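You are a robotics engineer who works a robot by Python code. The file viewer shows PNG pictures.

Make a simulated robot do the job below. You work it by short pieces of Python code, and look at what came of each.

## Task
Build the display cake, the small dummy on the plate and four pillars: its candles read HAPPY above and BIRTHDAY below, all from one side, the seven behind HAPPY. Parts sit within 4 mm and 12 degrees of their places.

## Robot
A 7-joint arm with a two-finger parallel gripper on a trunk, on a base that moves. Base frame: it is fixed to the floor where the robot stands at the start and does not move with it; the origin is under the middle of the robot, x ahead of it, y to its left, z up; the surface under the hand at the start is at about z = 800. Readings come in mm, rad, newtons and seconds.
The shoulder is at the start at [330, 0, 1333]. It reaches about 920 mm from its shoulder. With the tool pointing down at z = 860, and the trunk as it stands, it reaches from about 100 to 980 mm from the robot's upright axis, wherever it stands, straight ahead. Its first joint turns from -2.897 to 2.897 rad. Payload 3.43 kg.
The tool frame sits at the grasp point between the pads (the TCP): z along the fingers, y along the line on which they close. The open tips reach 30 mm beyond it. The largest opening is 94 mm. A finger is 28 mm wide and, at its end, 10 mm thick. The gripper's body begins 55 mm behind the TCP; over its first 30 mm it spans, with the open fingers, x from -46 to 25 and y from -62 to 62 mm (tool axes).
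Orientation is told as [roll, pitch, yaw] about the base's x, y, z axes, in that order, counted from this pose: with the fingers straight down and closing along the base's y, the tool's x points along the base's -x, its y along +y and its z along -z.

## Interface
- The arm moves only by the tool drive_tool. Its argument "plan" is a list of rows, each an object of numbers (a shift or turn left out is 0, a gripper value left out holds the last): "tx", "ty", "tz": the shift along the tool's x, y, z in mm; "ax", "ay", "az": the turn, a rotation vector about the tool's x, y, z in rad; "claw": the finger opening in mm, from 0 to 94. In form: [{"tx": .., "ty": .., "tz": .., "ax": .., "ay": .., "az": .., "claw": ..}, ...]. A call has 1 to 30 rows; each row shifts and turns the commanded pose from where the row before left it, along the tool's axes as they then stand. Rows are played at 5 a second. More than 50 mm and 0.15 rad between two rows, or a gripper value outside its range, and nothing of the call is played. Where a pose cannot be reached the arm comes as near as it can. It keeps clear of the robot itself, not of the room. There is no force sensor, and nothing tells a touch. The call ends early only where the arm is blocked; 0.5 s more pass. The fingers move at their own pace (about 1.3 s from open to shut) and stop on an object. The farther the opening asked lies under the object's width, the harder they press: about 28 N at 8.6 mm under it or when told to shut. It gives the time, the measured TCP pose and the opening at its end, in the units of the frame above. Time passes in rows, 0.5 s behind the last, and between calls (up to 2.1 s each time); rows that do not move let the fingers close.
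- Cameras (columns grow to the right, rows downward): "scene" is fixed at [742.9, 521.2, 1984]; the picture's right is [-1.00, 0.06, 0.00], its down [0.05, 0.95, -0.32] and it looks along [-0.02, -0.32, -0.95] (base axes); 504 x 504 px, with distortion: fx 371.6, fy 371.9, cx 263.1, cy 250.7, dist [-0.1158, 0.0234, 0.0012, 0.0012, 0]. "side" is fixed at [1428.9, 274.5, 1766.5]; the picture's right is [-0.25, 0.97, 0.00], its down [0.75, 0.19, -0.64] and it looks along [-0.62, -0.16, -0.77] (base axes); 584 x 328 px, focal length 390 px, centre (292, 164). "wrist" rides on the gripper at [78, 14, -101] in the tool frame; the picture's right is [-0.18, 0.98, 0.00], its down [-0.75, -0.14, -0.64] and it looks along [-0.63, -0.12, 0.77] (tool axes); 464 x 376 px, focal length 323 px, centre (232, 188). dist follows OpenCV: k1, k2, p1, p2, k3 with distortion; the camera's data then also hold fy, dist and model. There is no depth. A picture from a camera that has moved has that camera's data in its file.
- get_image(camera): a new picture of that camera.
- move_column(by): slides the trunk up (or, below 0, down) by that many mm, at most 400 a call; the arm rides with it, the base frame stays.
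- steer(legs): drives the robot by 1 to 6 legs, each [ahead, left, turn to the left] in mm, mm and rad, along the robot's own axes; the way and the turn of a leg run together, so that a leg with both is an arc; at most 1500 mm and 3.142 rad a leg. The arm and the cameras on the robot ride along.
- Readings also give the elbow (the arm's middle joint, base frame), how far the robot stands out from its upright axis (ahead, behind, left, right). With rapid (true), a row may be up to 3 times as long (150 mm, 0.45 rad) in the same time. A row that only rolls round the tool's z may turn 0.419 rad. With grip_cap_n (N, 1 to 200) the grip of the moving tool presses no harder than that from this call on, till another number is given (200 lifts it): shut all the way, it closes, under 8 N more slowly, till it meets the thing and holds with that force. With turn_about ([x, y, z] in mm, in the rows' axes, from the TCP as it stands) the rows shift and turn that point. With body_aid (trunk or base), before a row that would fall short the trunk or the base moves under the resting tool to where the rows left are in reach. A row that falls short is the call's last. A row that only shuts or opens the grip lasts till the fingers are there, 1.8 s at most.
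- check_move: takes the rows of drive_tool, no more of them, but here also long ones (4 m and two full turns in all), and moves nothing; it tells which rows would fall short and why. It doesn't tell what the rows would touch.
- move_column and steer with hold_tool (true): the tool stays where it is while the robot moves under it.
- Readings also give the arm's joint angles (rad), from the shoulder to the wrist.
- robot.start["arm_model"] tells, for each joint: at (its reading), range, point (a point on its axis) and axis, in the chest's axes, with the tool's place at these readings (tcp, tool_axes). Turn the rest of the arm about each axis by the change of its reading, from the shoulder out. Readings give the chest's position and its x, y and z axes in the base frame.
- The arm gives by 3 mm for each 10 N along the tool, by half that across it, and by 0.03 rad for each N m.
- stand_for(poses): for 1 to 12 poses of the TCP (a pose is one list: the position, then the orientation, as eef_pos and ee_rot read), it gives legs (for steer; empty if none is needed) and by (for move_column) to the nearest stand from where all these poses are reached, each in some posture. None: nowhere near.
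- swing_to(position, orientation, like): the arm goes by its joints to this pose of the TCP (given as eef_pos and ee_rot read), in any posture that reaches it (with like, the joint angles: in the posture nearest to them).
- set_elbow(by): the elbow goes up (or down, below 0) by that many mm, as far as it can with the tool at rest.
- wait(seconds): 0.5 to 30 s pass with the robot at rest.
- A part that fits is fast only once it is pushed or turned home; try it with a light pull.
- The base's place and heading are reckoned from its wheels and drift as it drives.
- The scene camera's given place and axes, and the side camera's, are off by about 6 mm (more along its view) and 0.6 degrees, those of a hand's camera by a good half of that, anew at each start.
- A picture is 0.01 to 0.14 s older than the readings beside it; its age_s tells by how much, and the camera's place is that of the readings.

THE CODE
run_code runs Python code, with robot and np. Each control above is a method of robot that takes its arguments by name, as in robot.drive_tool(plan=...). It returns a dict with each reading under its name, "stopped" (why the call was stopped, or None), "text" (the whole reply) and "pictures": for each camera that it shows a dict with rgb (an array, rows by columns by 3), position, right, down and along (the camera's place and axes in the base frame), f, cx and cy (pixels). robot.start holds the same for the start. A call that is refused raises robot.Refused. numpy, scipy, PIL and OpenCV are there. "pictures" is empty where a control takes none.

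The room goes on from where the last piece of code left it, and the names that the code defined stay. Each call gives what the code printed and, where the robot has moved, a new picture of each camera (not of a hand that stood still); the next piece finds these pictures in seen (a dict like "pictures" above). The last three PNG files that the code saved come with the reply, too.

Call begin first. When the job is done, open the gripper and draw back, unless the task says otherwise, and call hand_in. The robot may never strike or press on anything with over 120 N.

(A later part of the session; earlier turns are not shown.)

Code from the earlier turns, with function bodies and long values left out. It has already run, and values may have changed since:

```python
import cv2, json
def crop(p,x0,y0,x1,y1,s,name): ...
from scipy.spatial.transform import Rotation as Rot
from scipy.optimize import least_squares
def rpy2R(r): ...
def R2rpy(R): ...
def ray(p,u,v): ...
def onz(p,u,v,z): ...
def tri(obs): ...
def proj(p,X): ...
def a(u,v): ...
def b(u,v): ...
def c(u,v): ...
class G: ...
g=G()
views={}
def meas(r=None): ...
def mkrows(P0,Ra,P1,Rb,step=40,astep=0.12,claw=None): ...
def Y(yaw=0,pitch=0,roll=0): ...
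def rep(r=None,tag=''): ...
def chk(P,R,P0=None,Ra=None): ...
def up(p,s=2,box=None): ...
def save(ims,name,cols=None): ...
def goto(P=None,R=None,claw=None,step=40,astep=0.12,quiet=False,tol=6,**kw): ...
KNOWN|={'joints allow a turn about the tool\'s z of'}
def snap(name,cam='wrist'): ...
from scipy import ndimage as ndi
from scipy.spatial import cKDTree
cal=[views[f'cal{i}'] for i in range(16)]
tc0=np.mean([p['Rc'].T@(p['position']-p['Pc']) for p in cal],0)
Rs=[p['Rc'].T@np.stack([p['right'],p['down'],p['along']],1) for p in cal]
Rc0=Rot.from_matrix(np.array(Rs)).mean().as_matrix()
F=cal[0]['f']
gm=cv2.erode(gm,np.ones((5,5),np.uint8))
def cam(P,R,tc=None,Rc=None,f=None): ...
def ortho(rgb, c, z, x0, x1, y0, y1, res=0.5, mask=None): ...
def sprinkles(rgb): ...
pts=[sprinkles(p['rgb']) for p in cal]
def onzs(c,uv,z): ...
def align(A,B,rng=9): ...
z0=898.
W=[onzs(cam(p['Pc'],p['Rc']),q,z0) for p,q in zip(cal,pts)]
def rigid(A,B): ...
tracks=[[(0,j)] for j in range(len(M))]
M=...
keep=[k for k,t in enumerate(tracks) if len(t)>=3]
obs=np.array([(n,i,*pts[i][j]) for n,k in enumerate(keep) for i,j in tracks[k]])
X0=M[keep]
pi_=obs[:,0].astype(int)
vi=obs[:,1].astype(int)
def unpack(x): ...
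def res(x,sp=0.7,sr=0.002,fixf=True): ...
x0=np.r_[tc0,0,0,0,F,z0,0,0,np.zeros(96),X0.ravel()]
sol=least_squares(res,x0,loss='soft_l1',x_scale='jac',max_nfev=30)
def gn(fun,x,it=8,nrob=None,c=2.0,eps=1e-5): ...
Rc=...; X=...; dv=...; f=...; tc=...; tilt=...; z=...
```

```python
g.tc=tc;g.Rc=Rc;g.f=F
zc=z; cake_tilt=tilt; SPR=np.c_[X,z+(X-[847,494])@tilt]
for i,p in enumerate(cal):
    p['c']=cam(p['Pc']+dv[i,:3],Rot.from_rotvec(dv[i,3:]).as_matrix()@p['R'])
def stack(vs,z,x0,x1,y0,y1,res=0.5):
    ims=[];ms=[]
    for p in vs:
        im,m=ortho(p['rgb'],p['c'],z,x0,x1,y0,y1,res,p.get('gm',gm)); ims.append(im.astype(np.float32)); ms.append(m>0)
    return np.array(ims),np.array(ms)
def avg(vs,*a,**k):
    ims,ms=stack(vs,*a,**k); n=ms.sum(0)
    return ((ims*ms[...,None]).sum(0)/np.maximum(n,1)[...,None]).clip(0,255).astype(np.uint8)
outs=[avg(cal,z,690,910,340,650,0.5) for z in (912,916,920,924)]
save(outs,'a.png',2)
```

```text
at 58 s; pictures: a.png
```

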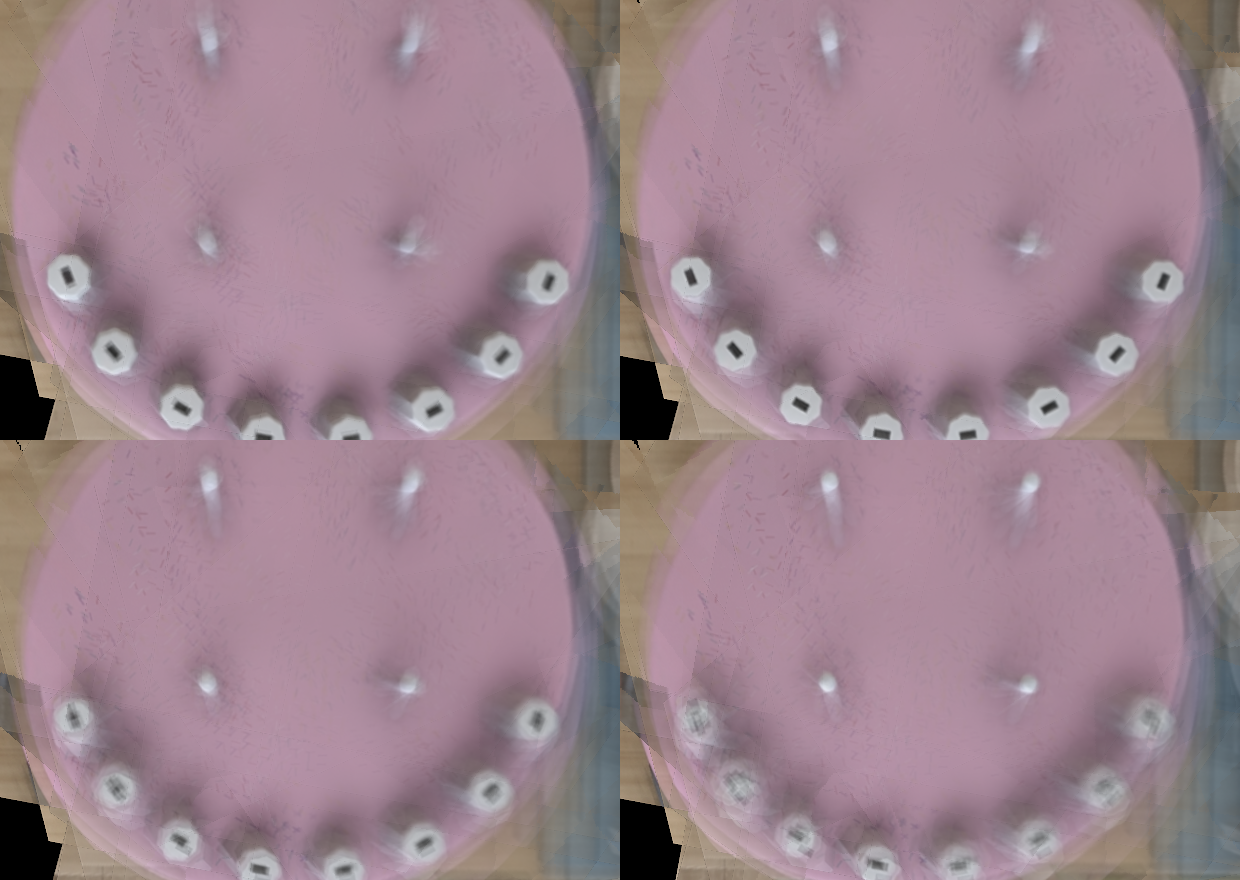

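```python
def slot1(p,xy,z,rad=8.0,res=0.2,dbg=None):
    im,m=ortho(p['rgb'],p['c'],z,xy[0]-12,xy[0]+12,xy[1]-12,xy[1]+12,res,p.get('gm',gm))
    n=im.shape[0]; ii,jj=np.mgrid[:im.shape[0],:im.shape[1]]
    Xw=xy[0]+12-ii*res; Yw=xy[1]+12-jj*res
    disk=np.hypot(Xw-xy[0],Yw-xy[1])<rad
    if dbg is not None: dbg.append(im)
    if not m[disk].all(): return None
    gr=im.astype(np.float32).mean(2); hi=np.percentile(gr[disk],70)
    lab,k=ndi.label((gr<hi*0.8)&disk)
    if k==0: return None
    sz=ndi.sum(np.ones_like(gr),lab,range(1,k+1)); b=lab==(np.argmax(sz)+1)
    # local threshold: half way between the top face and the nearby slot brightness
    core=ndi.binary_erosion(b,iterations=int(0.8/res))
    if core.sum()<5: return None
    idx=ndi.distance_transform_edt(~core,return_distances=False,return_indices=True)
    lo=gr[idx[0],idx[1]]
    w=np.clip((hi-gr)/np.maximum(hi-lo,10),0,1)*(ndi.binary_dilation(b,iterations=3)); w=(w>0.5)|core
    A=w.sum()*res*res; cx=Xw[w].mean(); cy=Yw[w].mean()
    C=np.cov(np.stack([Xw[w],Yw[w]])); ev,V=np.linalg.eigh(C)
    ang=np.degrees(np.arctan2(-V[0,1],V[1,1])); ang=(ang+90)%180-90   # yaw of long axis from +y
    return dict(xy=np.array([cx,cy]),ang=ang,size=np.sqrt(12*ev[::-1]),A=A)
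def slotN(vs,xy,z,verbose=False):
    xy=np.array(xy,float)
    for it in range(3):
        obs=[];ds=[]
        for p in vs:
            s=slot1(p,xy,z)
            if s is None or not(20<s['A']<60): continue
            uv=proj(p['c'],np.r_[s['xy'],z])[0]; obs.append((p['c'],*uv)); ds.append(s)
        X,e=tri(obs); xy=X[:2]; z=X[2]
    a=np.array([d['ang'] for d in ds])
    return X,np.median(a),a.std(),np.median([d['size'] for d in ds],0),e
guess=[(910-276/2,650-70/2),(910-350/2,650-115/2),(910-404/2,650-181/2),(910-433/2,650-262/2),(910-435/2,650-347/2),(910-407/2,650-429/2),(910-355/2,650-496/2),(910-281/2,650-543/2)]
BIG=[]
for xy in guess:
    X,a,sa,sz,e=slotN(cal,xy,916); BIG.append((X,a)); print(X,round(a,1),round(sa,1),sz,len(e),max(e))
Pb=np.array([b[0] for b in BIG])
s=least_squares(lambda v:np.hypot(Pb[:,0]-v[0],Pb[:,1]-v[1])-v[2],[830,494,130]); print(s.x,s.fun)
CC=s.x[:2]; print('radial yaw',np.degrees(np.arctan2(CC[1]-Pb[:,1],CC[0]-Pb[:,0])))
outs=[]
for z in (899,921,923,925):
    for xy in [(889,545),(889,445),(788,546),(788,446)]:
        outs.append(avg(cal,z,xy[0]-12,xy[0]+12,xy[1]-12,xy[1]+12,0.1))
save(outs,'a.png',4)
```

```text
[771.84 615.41 914.57] -68.5 0.4 [8.19 4.23] 5 0.05
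[734.81 593.02 914.65] -49.2 0.6 [8.2  4.26] 7 0.07
[707.35 559.6  914.72] -30.1 0.9 [8.22 4.26] 5 0.04
[692.77 519.04 915.1 ] -10.2 0.5 [8.35 4.27] 4 0.06
[692.16 475.73 914.79] 9.3 0.5 [8.19 4.25] 7 0.11
[706.18 434.83 914.87] 28.5 0.8 [8.24 4.28] 7 0.1
[732.92 400.92 914.87] 48.1 1.5 [8.17 4.33] 10 0.17
[769.46 377.81 914.87] 66.5 1.0 [8.16 4.28] 8 0.15
[818.79 496.13 128.2 ] [-0.01  0.02  0.05 -0.12  0.06  0.01  0.01 -0.01]
radial yaw [-68.52 -49.09 -29.66 -10.31   9.15  28.56  47.95  67.37]
at 58 s; pictures: a.png
```

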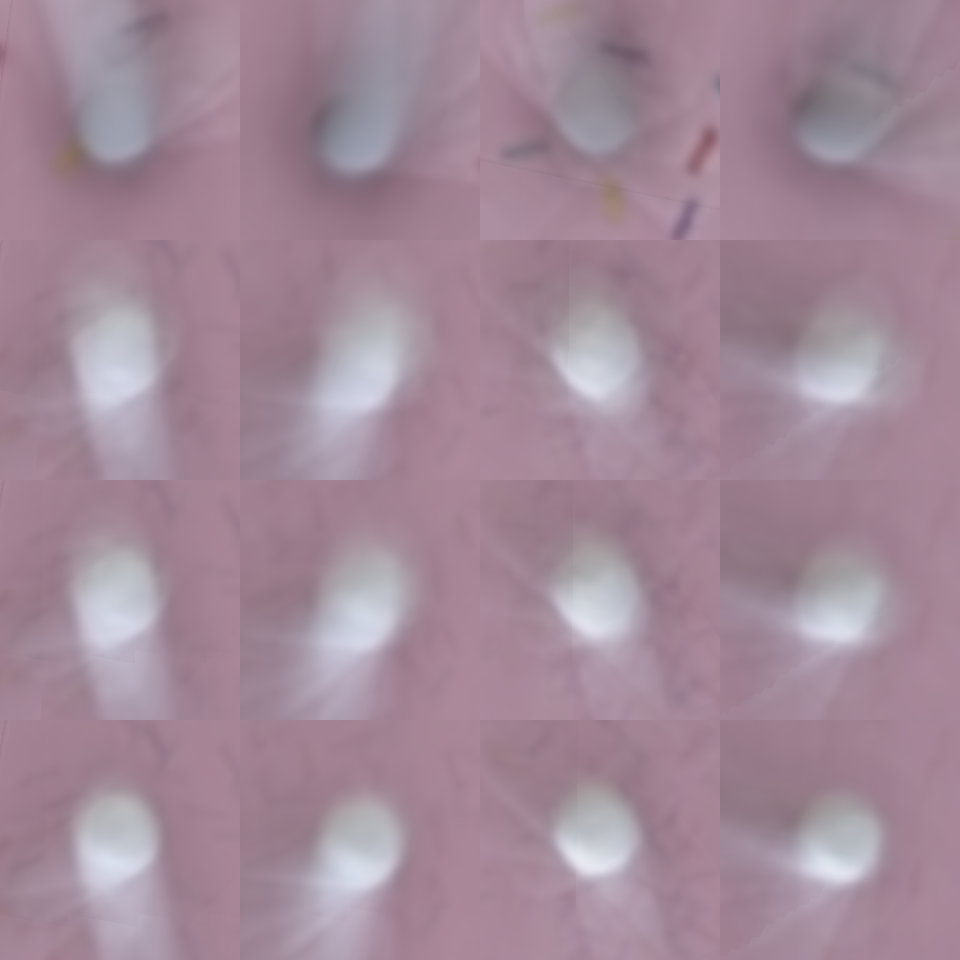

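```python
def grip(w,n=1,**kw):
    r=robot.drive_tool(plan=[dict(claw=float(w))]*n,**kw); g.last=r; g.claw=w; 
    extra=[l for l in r['text'].split('\n') if l.split(':')[0] not in KNOWN]
    print('grip',w,'->',r['width'],extra,r['stopped']); return r
goto([820,496,1020],Y(0))
ims=[]
for w in (94,60,30,12,0):
    grip(w); p=snap(f'fing{w}'); ims.append(up(p,3,(60,60,400,270)))
save(ims[:2],'a.png',1);save(ims[2:4],'b.png',1);save(ims[4:],'c.png',1)
ct=cam(np.zeros(3),np.eye(3))
for w in (94.2,60,30,12,0):
    print(w,[((np.array([399.5,269.5])-proj(ct,[x,s*w/2,30])[0])*3).round().tolist() for s in (1,-1) for x in (14,7,0,-7,-14)])
```

```text
t 59.0 pos [ 820.5  496.5 1019.1] rpy [-0.06 -0.06  0.  ] w 94.2 err [ 0.5  0.5 -0.9] [-0.06 -0.06 -0.  ] q [-1.62  1.28  1.52  1.45 -1.27 -1.59  0.18] elb [491.5, 467.8, 1230.5] 
grip 94 -> 94.2 [] None
grip 60 -> 60.1 [] None
grip 30 -> 30.1 [] None
grip 12 -> 12.1 [] None
grip 0 -> 0.0 [] None
94.2 [[222.0, 528.0], [222.0, 483.0], [222.0, 441.0], [222.0, 401.0], [222.0, 363.0], [853.0, 422.0], [834.0, 383.0], [817.0, 346.0], [801.0, 312.0], [786.0, 279.0]]
60 [[344.0, 508.0], [340.0, 464.0], [337.0, 422.0], [333.0, 383.0], [330.0, 347.0], [745.0, 440.0], [730.0, 400.0], [715.0, 362.0], [702.0, 327.0], [689.0, 293.0]]
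30 [[448.0, 490.0], [441.0, 447.0], [435.0, 407.0], [429.0, 369.0], [423.0, 333.0], [649.0, 456.0], [636.0, 415.0], [624.0, 377.0], [613.0, 341.0], [602.0, 306.0]]
12 [[509.0, 480.0], [501.0, 438.0], [492.0, 398.0], [485.0, 360.0], [478.0, 325.0], [589.0, 466.0], [578.0, 425.0], [568.0, 386.0], [558.0, 349.0], [549.0, 314.0]]
0 [[549.0, 473.0], [540.0, 431.0], [530.0, 392.0], [522.0, 355.0], [514.0, 319.0], [549.0, 473.0], [540.0, 431.0], [530.0, 392.0], [522.0, 355.0], [514.0, 319.0]]
at 64 s; pictures: scene, wrist, side, a.png, b.png, c.png
```

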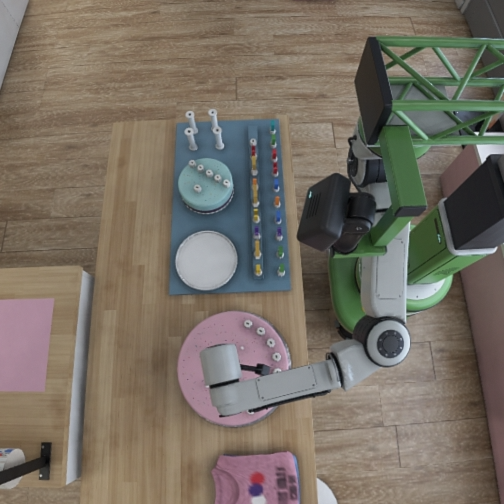

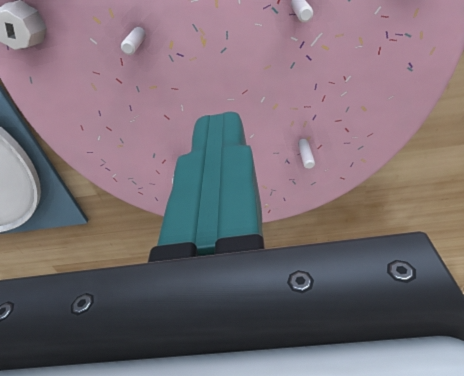

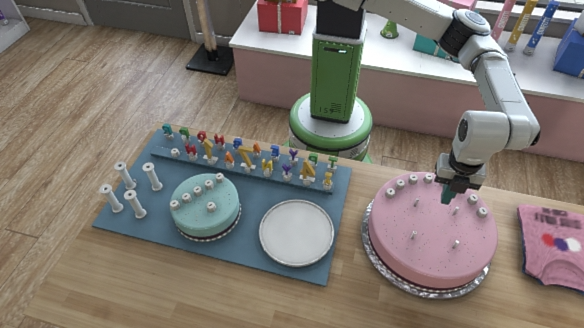

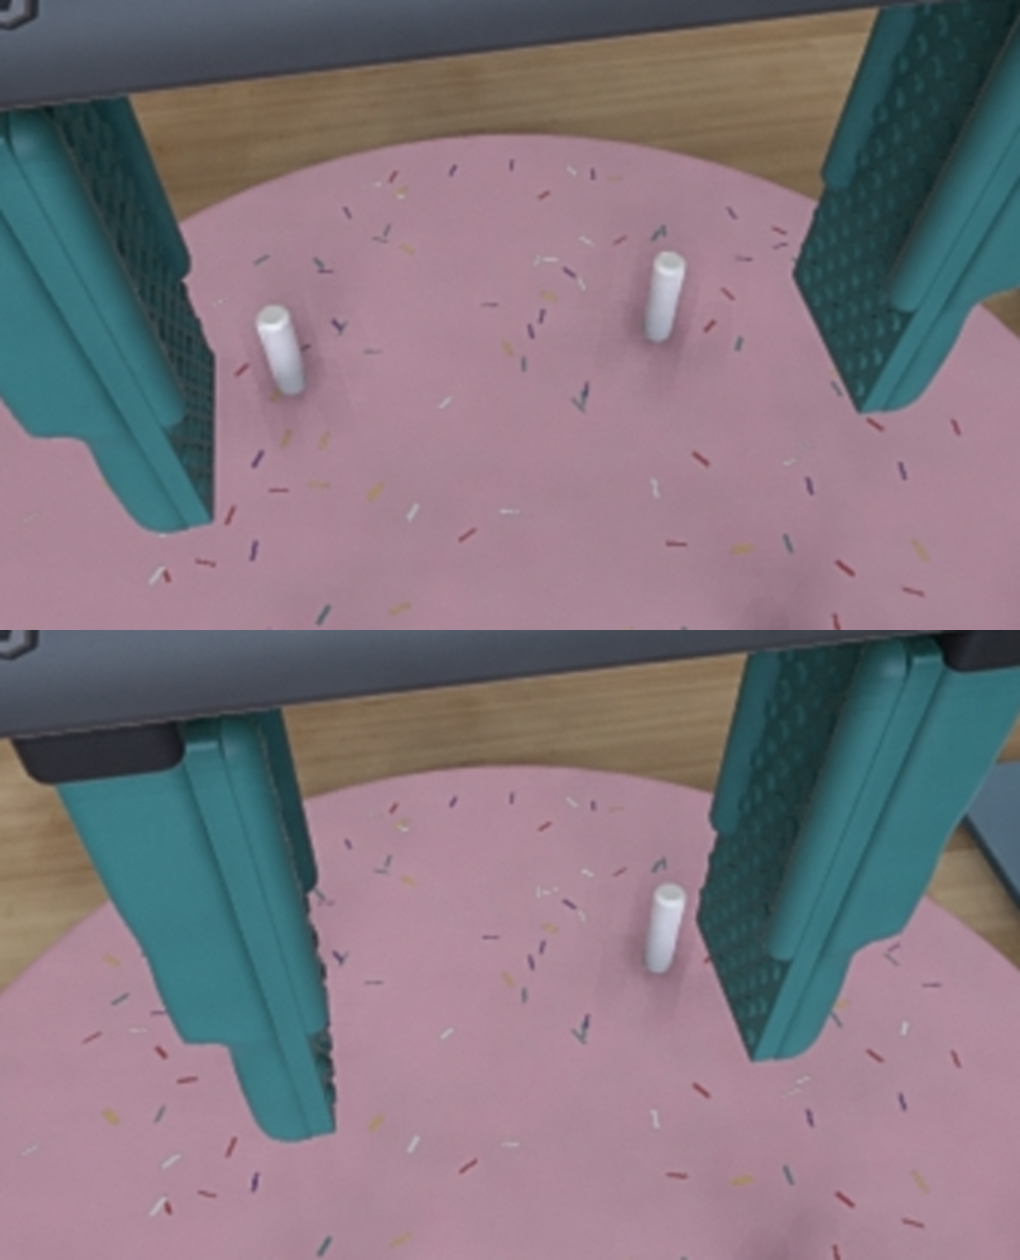

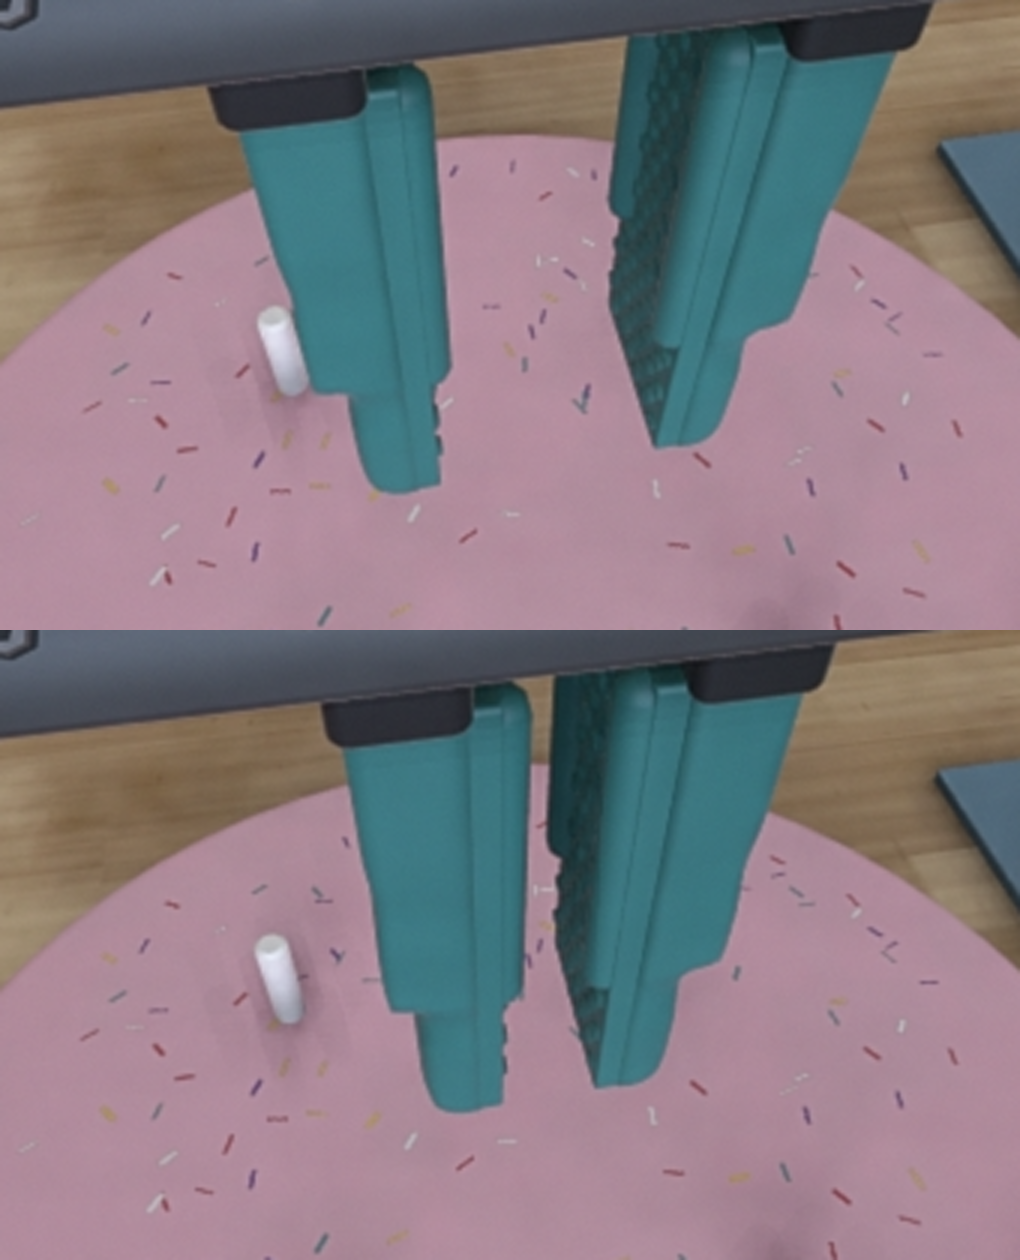

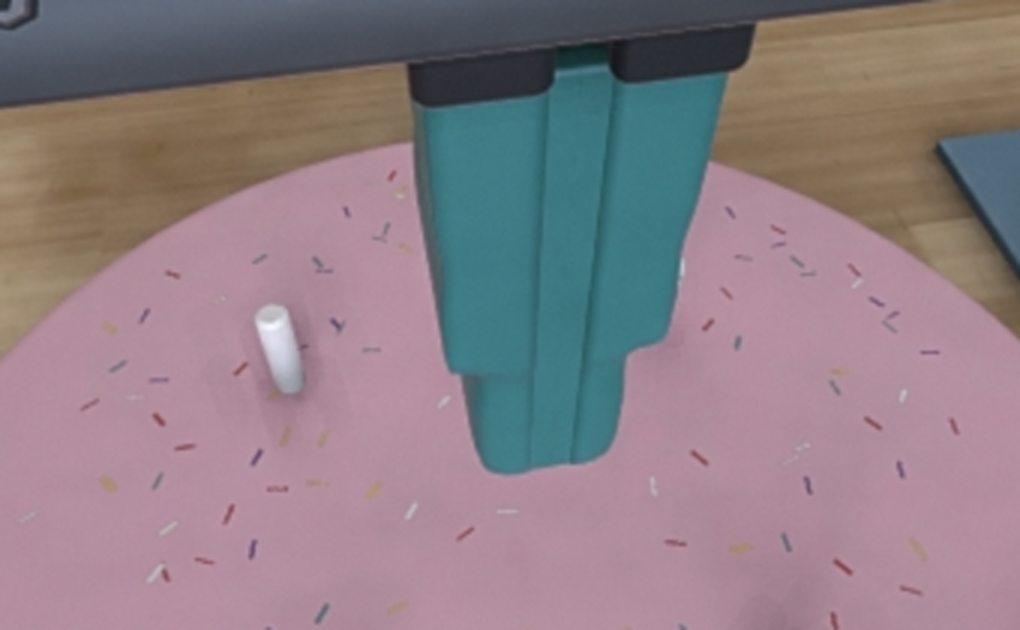

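```python
def YT(yaw,pitch=0,roll=0): return Rot.from_euler('z',yaw,degrees=True).as_matrix()@Y(0,pitch,roll)
def est(p): 
    Rm=Rot.from_matrix(np.array([p['R'],np.stack([p['right'],p['down'],p['along']],1)@Rc0.T,p['Rc']])).mean(weights=[1,1,0.4]).as_matrix()
    return 0.55*p['Pc']+0.45*(p['P']-np.array([0.2,0.3,0])),Rm
def snap(name=None):
    r=robot.get_image(camera='wrist'); p=dict(r['pictures']['wrist']); rr=g.last
    p['P'],p['R']=meas(rr); p['w']=rr['width']; p['Pc']=g.P.copy(); p['Rc']=g.R.copy(); p['q']=rr.get('joint angles')
    p['Pe'],p['Re']=est(p); p['c']=cam(p['Pe'],p['Re'])
    if name: views[name]=p
    return p
goto([640,310,1020],Y(-27),claw=94)
chk([640,310,1000],YT(-27,-45))
goto([640,310,1000],YT(-27,-45))
chk([640,310,865],YT(-27,-45))
goto([640,310,920]); p=snap('low0'); save(up(p,3,(0,0,464,290)),'a.png')
```

```text
t 65.4 pos [ 641.4  310.7 1018.5] rpy [  0.29  -0.06 -26.87] w 93.8 err [ 1.4  0.7 -1.5] [ 0.23 -0.18  0.13] q [-2.06  1.27  1.78  2.36 -1.21 -1.64  0.16] elb [333.2, 439.5, 1212.3] 
every row is in reach
 t 67.4 pos [ 638.7  311.6 1000.1] rpy [  0.29 -45.15 -27.33] w 93.8 err [-1.3  1.6  0.1] [ 0.11 -0.22 -0.13] q [-2.72  1.04  2.02  2.2  -1.55 -1.09  1.04] elb [198.2, 268.3, 1129.9] 
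every row is in reach
 t 68.2 pos [639.6 310.7 917.2] rpy [  0.29 -45.15 -27.33] w 93.8 err [-0.4  0.7 -2.8] [ 0.11 -0.22 -0.13] q [-2.77  0.96  2.18  2.02 -1.5  -1.01  1.23] elb [210.4, 247.8, 1104.1]
at 68 s; pictures: scene, wrist, side, a.png
```

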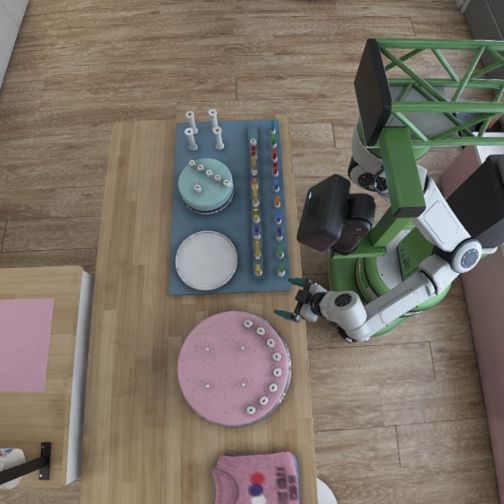

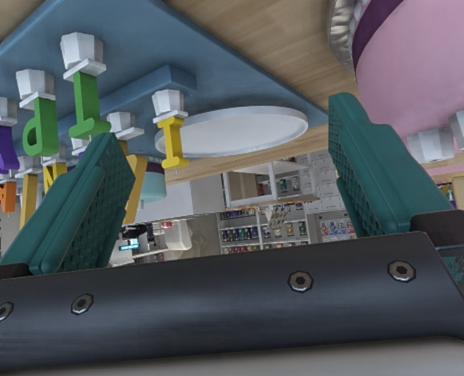

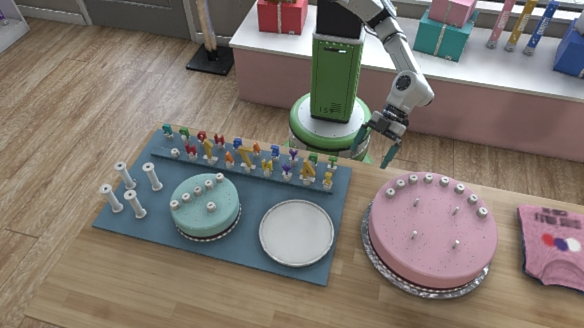

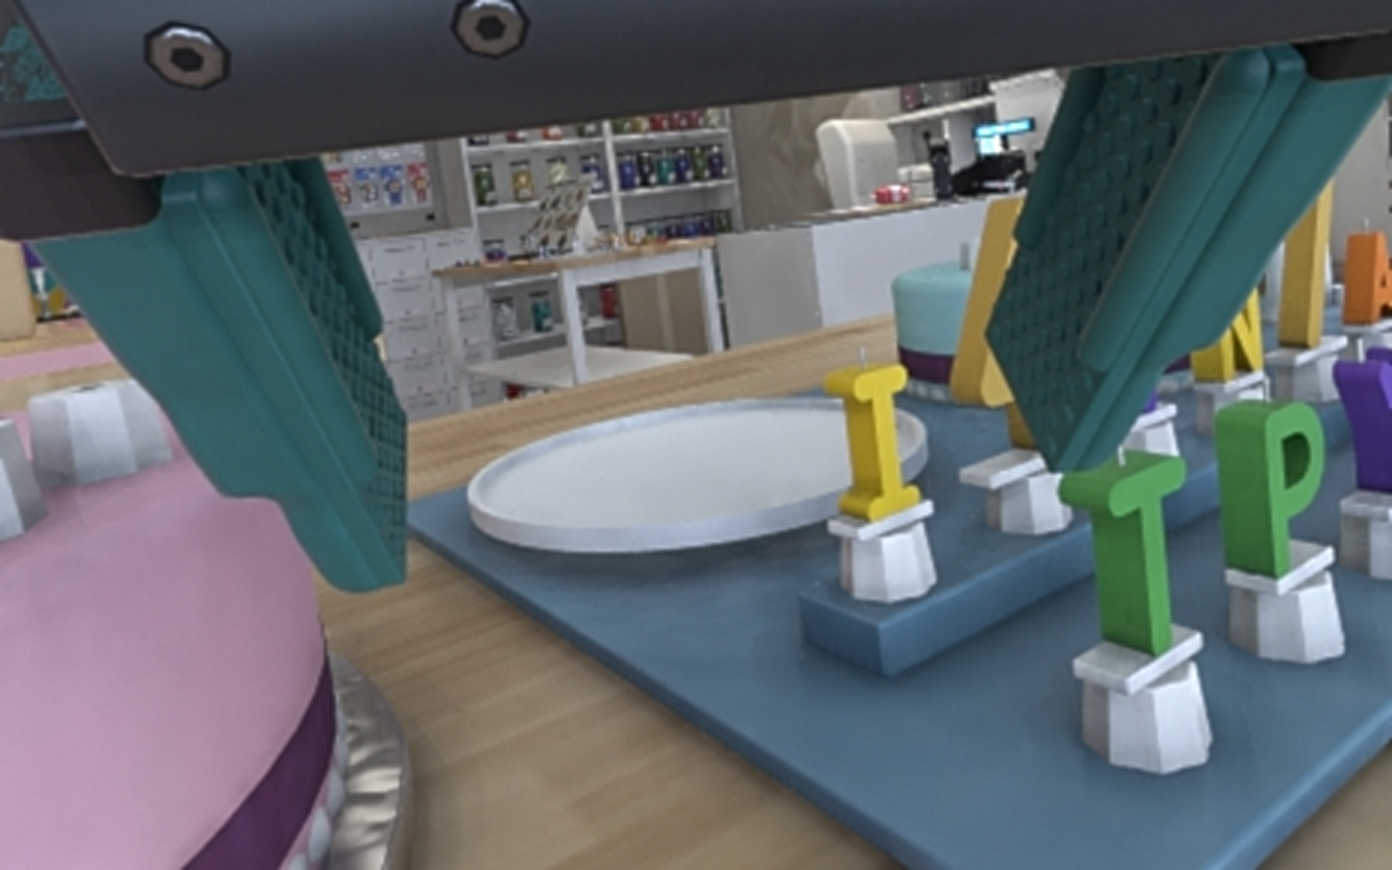

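```python
chk([640,315,852],YT(-27,-45))
goto([640,315,885],step=20); p1=snap('low1')
goto([640,315,855],step=15); p2=snap('low2')
save([up(p1,5,(130,90,340,190)),up(p2,5,(130,90,340,190))],'a.png',1)
```

```text
every row is in reach
 t 69.1 pos [639.7 315.6 883.2] rpy [  0.29 -45.03 -27.39] w 93.8 err [-0.3  0.6 -1.8] [ 0.16 -0.12 -0.18] q [-2.77  0.93  2.22  1.93 -1.5  -0.98  1.32] elb [217.9, 243.9, 1089.7] 
 t 70.0 pos [641.1 316.4 852.9] rpy [  0.29 -45.03 -27.39] w 93.8 err [ 1.1  1.4 -2.1] [ 0.16 -0.12 -0.18] q [-2.77  0.89  2.25  1.84 -1.5  -0.96  1.39] elb [225.4, 236.8, 1078.3]
at 70 s; pictures: scene, wrist, side, a.png
```

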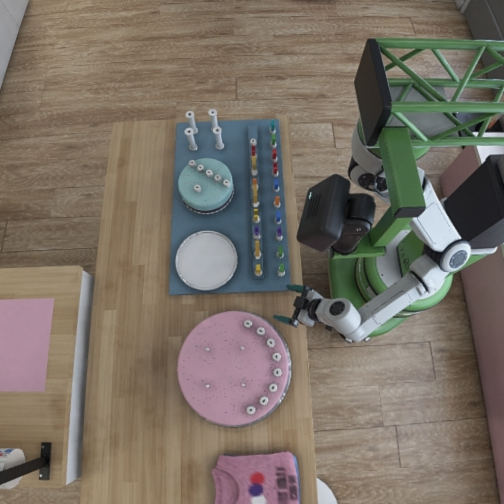

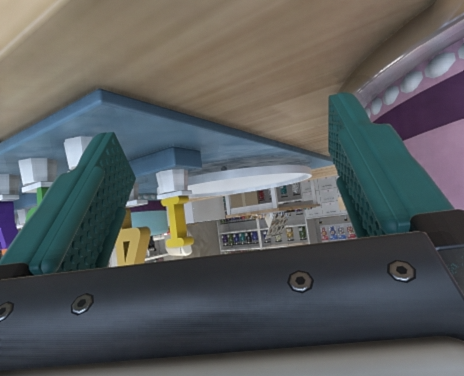

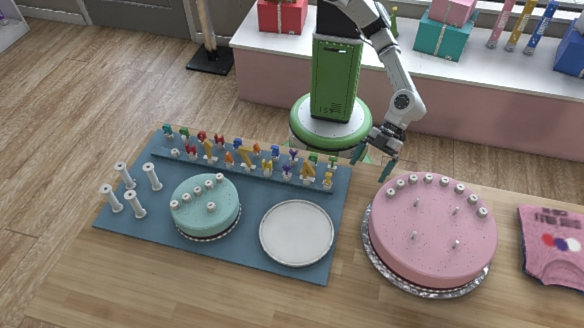

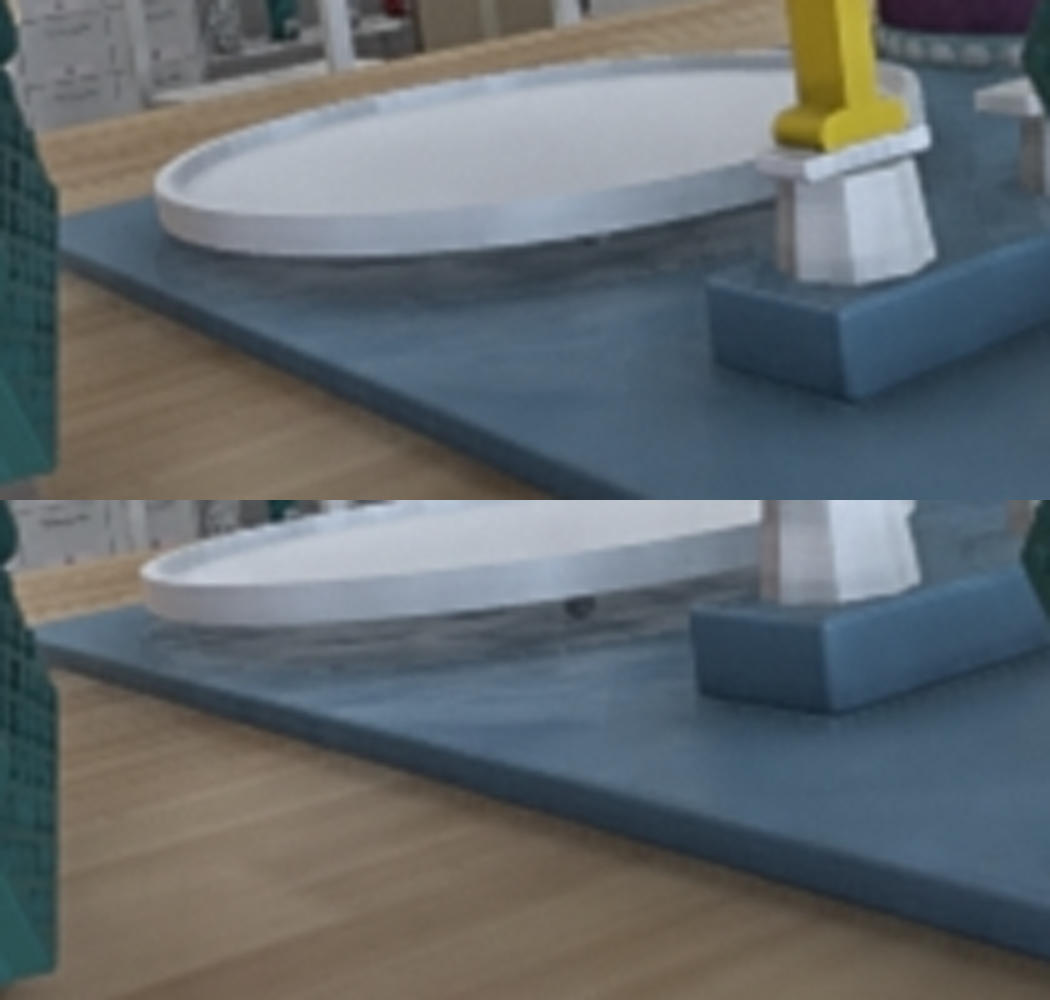

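```python
R1=YT(-27,-57)
chk([645,318,850],R1)
goto([645,318,852],R1,step=10,astep=0.06); p3=snap('low3'); print(p3['c']['position'])
save([up(p3,6,(130,80,340,170))],'a.png',1)
```

```text
every row is in reach
 t 71.3 pos [645.4 319.  851. ] rpy [  0.29 -57.01 -27.27] w 93.8 err [ 0.4  1.  -1. ] [ 0.13 -0.08 -0.03] q [-2.82  0.83  2.3   1.71 -1.78 -0.96  1.7 ] elb [237.0, 216.8, 1067.1] 
[541.63 392.14 841.46]
at 71 s; pictures: scene, wrist, side, a.png
```

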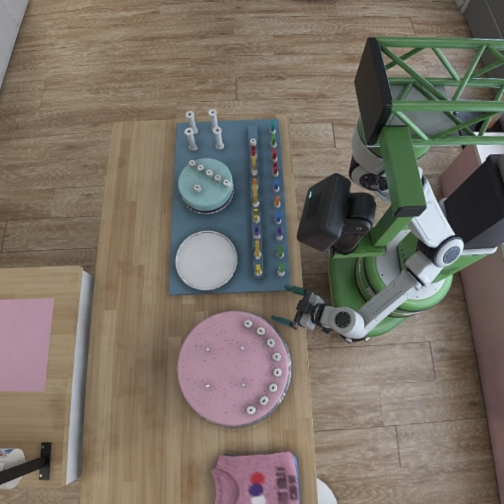

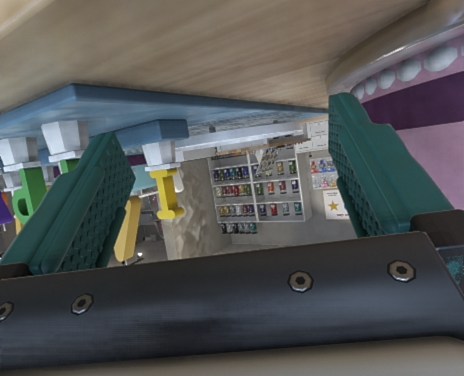

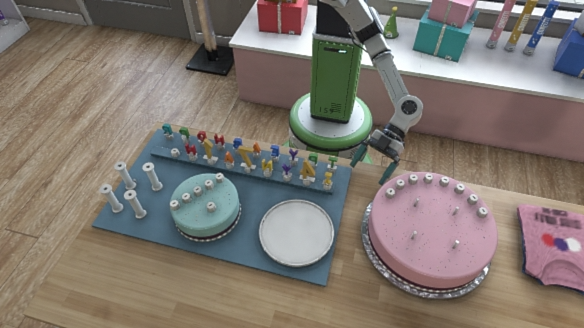

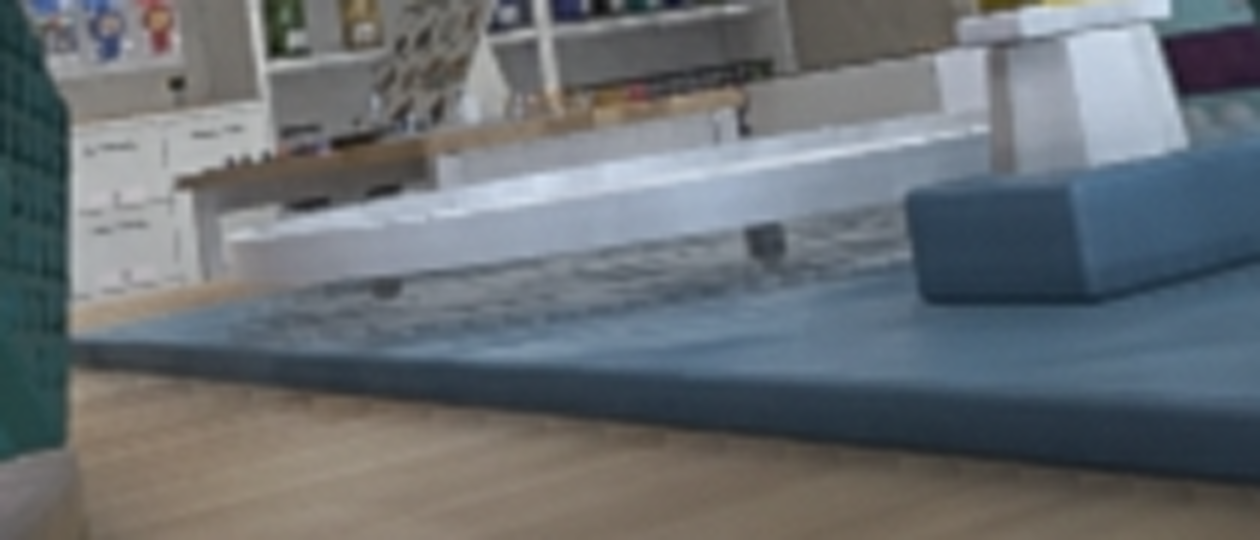

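```python
goto([640,315,865],YT(-27,-45),step=10,astep=0.06,quiet=True)
goto([640,310,1000],quiet=True)
goto([660,310,1030],Y(-27))
ims=[]
L=[('pl0',830,150,1030,0),('pl1',870,210,1030,-50),('pl2',890,200,1030,-90),('du0',890,-50,1020,-90),('du1',860,-70,1020,-50),('du2',830,-120,1020,0),('du3',860,-160,1020,30),('pi0',850,-290,1010,-30),('pi1',880,-270,1010,-70),('pi2',830,-330,1010,0)]
for n,x,y,z,yaw in L:
    goto([x,y,z],Y(yaw)); ims.append(up(snap(n),1,(0,0,464,290)))
save(ims,'a.png',3)
```

```text
t 75.7 pos [ 661.3  310.1 1028.1] rpy [  0.11   0.   -27.16] w 93.8 err [ 1.3  0.1 -1.9] [ 0.1  -0.05 -0.16] q [-1.96  1.39  1.8   2.32 -1.28 -1.53  0.08] elb [368.0, 461.5, 1258.6] 
 t 77.4 pos [ 829.7  151.1 1028.9] rpy [0.34 0.29 0.06] w 93.8 err [-0.3  1.1 -1.1] [0.34 0.29 0.06] q [-1.18  1.2   1.59  2.05 -1.23 -1.73 -0.86] elb [638.7, 416.2, 1196.0] 
 t 79.5 pos [ 871.4  210.3 1029. ] rpy [  0.    -0.06 -49.9 ] w 93.8 err [ 1.4  0.3 -1. ] [-0.04 -0.04  0.1 ] q [-1.22  1.31  1.64  1.88 -1.3  -1.59  0.21] elb [630.6, 432.4, 1238.0] 
 t 81.1 pos [ 889.7  200.2 1028.4] rpy [ -0.17   0.   -90.24] w 93.8 err [-0.3  0.2 -1.6] [ 0.    0.17 -0.24] q [-1.15  1.37  1.67  1.81 -1.35 -1.53  0.9 ] elb [653.4, 429.6, 1256.9] 
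 t 83.1 pos [ 889.4  -50.8 1019.2] rpy [ -0.11   0.17 -89.95] w 93.8 err [-0.6 -0.8 -0.8] [0.17 0.11 0.05] q [-0.55  1.3   1.61  1.73 -1.29 -1.58  0.38] elb [793.9, 265.4, 1232.0] 
 t 84.8 pos [ 860.2  -69.7 1018.6] rpy [  0.4    0.   -50.13] w 93.8 err [ 0.2  0.3 -1.4] [ 0.26 -0.31 -0.13] q [-0.52  1.22  1.56  1.81 -1.22 -1.66 -0.4 ] elb [793.7, 254.0, 1205.8] 
 t 86.7 pos [ 830.5 -118.6 1019.1] rpy [ 0.11 -0.11  0.23] w 93.8 err [ 0.5  1.4 -0.9] [ 0.11 -0.11  0.23] q [-0.39  1.16  1.51  1.83 -1.18 -1.73 -1.39] elb [797.6, 207.8, 1185.1] 
 t 88.1 pos [ 860.1 -159.9 1018.8] rpy [ 0.17 -0.17 29.85] w 93.8 err [ 0.1  0.1 -1.2] [ 0.23 -0.06 -0.15] q [-0.26  1.12  1.4   1.66 -1.12 -1.77 -1.83] elb [804.5, 162.4, 1176.3] 
 t 90.3 pos [ 849.2 -290.7 1008.1] rpy [  0.4    0.   -30.31] w 93.8 err [-0.8 -0.7 -1.9] [ 0.35 -0.2  -0.31] q [ 0.1   1.23  1.43  1.31 -1.2  -1.62 -0.85] elb [815.8, 39.3, 1216.7] 
 t 91.9 pos [ 879.1 -269.2 1008.5] rpy [  0.     0.17 -70.13] w 93.8 err [-0.9  0.8 -1.5] [ 0.16  0.06 -0.13] q [ 0.05  1.27  1.48  1.27 -1.25 -1.57 -0.09] elb [823.9, 56.5, 1230.1] 
 t 94.5 pos [ 829.9 -329.5 1008.1] rpy [ 0.23  0.   -0.06] w 93.8 err [-0.1  0.5 -1.9] [ 0.23 -0.   -0.06] q [ 0.22  1.21  1.38  1.23 -1.17 -1.63 -1.4 ] elb [803.9, -0.6, 1213.0]
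at 95 s; pictures: scene, wrist, side, a.png
```

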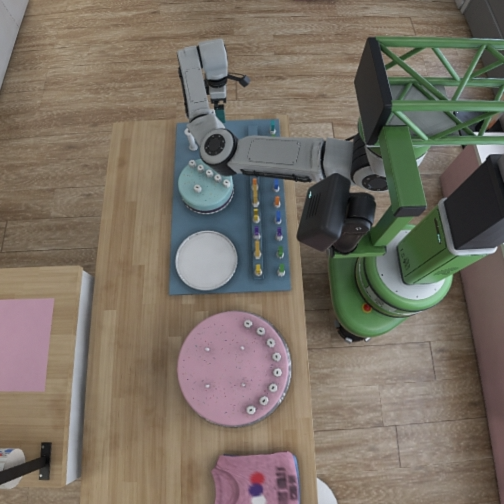

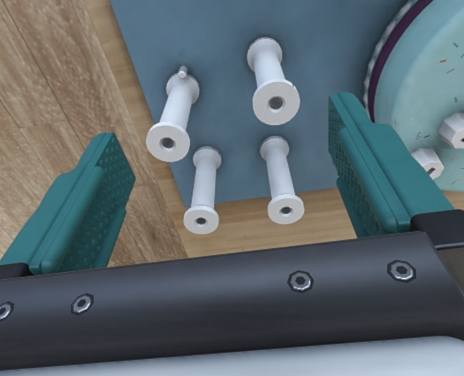

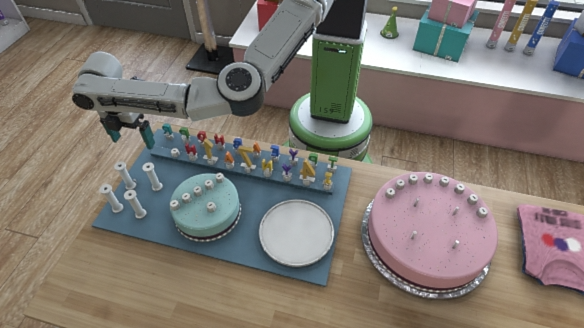

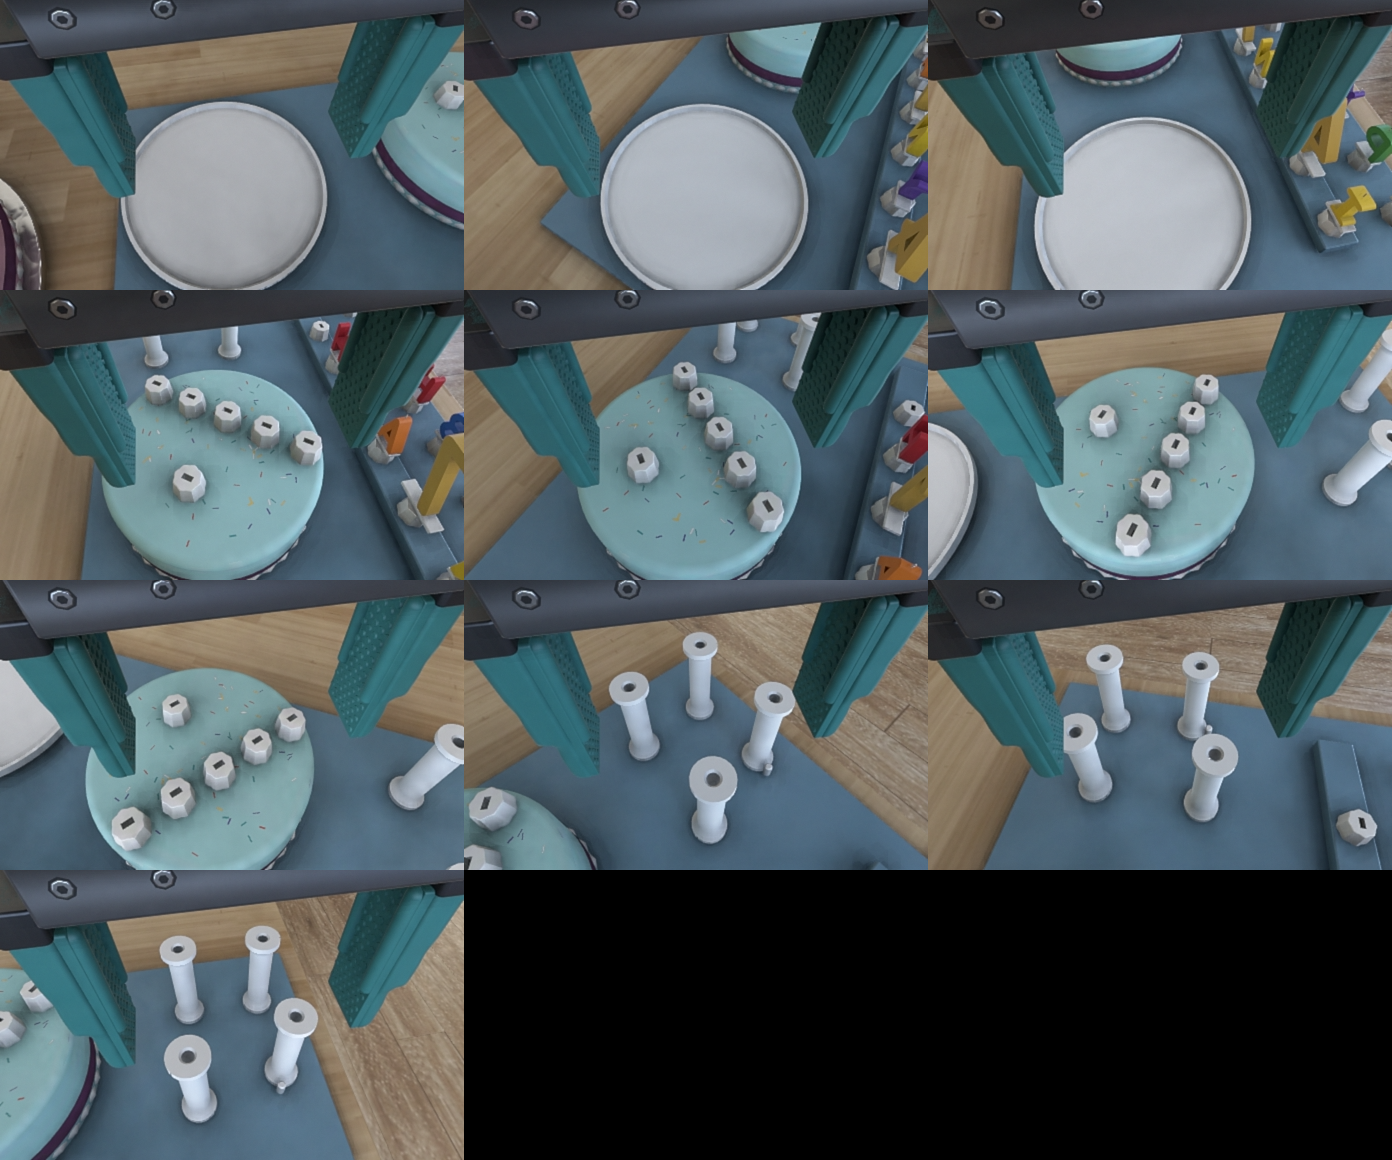

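```python
ims=[]
L=[(f'rk{i}',665,y,985,0) for i,y in enumerate((-340,-250,-160,-70,20,110,200))]+[(f'rj{i}',690,y,985,-90) for i,y in enumerate((250,160,70,-20,-110,-200,-290))]
goto([700,-330,1010],Y(0),quiet=True)
for n,x,y,z,yaw in L:
    goto([x,y,z],Y(yaw)); ims.append(up(snap(n),1,(0,0,464,290)))
save(ims,'a.png',4)
```

```text
t 96.8 pos [ 662.6 -339.4  982.7] rpy [ 0.23 -0.11 -0.06] w 93.8 err [-2.4  0.6 -2.3] [ 0.23 -0.11 -0.06] q [ 0.32  1.1   1.44  1.56 -1.1  -1.68 -1.82] elb [774.6, -29.1, 1171.0] 
 t 98.6 pos [ 665.7 -249.6  982.8] rpy [ 0.17 -0.06 -0.06] w 93.8 err [ 0.7  0.4 -2.2] [ 0.17 -0.06 -0.06] q [ 0.06  1.07  1.56  1.85 -1.09 -1.72 -1.87] elb [795.7, 55.3, 1159.9] 
 t 99.7 pos [ 665.  -159.5  981.5] rpy [ 0.06 -0.06 -0.06] w 93.8 err [ 0.   0.5 -3.5] [ 0.06 -0.06 -0.06] q [-0.21  1.06  1.68  2.1  -1.08 -1.74 -1.87] elb [793.1, 143.6, 1152.1] 
 t 100.8 pos [665.6 -68.5 984.1] rpy [-0.23 -0.06 -0.11] w 93.8 err [ 0.6  1.5 -0.9] [-0.23 -0.06 -0.11] q [-0.52  1.11  1.81  2.31 -1.07 -1.71 -1.8 ] elb [772.9, 240.7, 1161.7] 
 t 101.8 pos [666.1  19.4 983.9] rpy [-0.11 -0.06 -0.17] w 93.8 err [ 1.1 -0.6 -1.1] [-0.11 -0.06 -0.17] q [-0.84  1.24  1.95  2.44 -1.07 -1.59 -1.66] elb [724.7, 348.0, 1201.7] 
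 t 102.8 pos [665.6 111.6 983.3] rpy [ 0.11  0.   -0.06] w 93.8 err [ 0.6  1.6 -1.7] [ 0.11 -0.   -0.06] q [-1.18  1.41  2.07  2.49 -1.07 -1.42 -1.4 ] elb [641.0, 432.8, 1254.6] 
 t 103.9 pos [665.  201.7 985. ] rpy [ 0.    0.   -0.11] w 93.8 err [0.  1.7 0. ] [ 0.    0.   -0.11] q [-1.55  1.48  2.06  2.44 -1.13 -1.34 -0.96] elb [510.1, 477.6, 1283.5] 
 t 107.1 pos [692.  251.7 983.4] rpy [ -0.11   0.11 -90.3 ] w 93.8 err [ 2.   1.7 -1.6] [ 0.11  0.11 -0.3 ] q [-1.61  1.55  2.05  2.3  -1.22 -1.24  0.82] elb [487.1, 483.6, 1308.1] 
 t 108.1 pos [691.6 160.8 983.3] rpy [ -0.06   0.11 -90.13] w 93.8 err [ 1.6  0.8 -1.7] [ 0.11  0.06 -0.13] q [-1.39  1.39  2.    2.4  -1.12 -1.43  0.49] elb [566.9, 460.6, 1253.0] 
 t 109.1 pos [691.1  70.8 984.7] rpy [ -0.06   0.23 -90.13] w 93.8 err [ 1.1  0.8 -0.3] [ 0.23  0.06 -0.13] q [-1.09  1.23  1.94  2.41 -1.07 -1.6   0.19] elb [658.4, 399.4, 1196.0] 
 t 110.1 pos [691.1 -19.4 982.2] rpy [ -0.06   0.23 -90.13] w 93.8 err [ 1.1  0.6 -2.8] [ 0.23  0.06 -0.13] q [-0.74  1.11  1.83  2.33 -1.06 -1.72 -0.04] elb [734.2, 305.3, 1160.8] 
 t 111.1 pos [ 691.3 -108.3  983.6] rpy [ -0.23   0.23 -90.24] w 93.8 err [ 1.3  1.7 -1.4] [ 0.23  0.23 -0.24] q [-0.41  1.09  1.73  2.17 -1.09 -1.72 -0.19] elb [785.2, 205.5, 1155.1] 
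 t 112.1 pos [ 691.9 -198.7  983.6] rpy [ -0.23   0.23 -90.24] w 93.8 err [ 1.9  1.3 -1.4] [ 0.23  0.23 -0.24] q [-0.11  1.08  1.6   1.95 -1.1  -1.73 -0.23] elb [799.1, 110.9, 1156.7] 
 t 113.4 pos [ 690.6 -290.1  984.7] rpy [ -0.06   0.   -90.36] w 93.8 err [ 0.6 -0.1 -0.3] [ 0.    0.06 -0.36] q [ 0.15  1.09  1.49  1.68 -1.1  -1.69 -0.21] elb [793.6, 24.2, 1166.0]
at 113 s; pictures: scene, wrist, side, a.png
```

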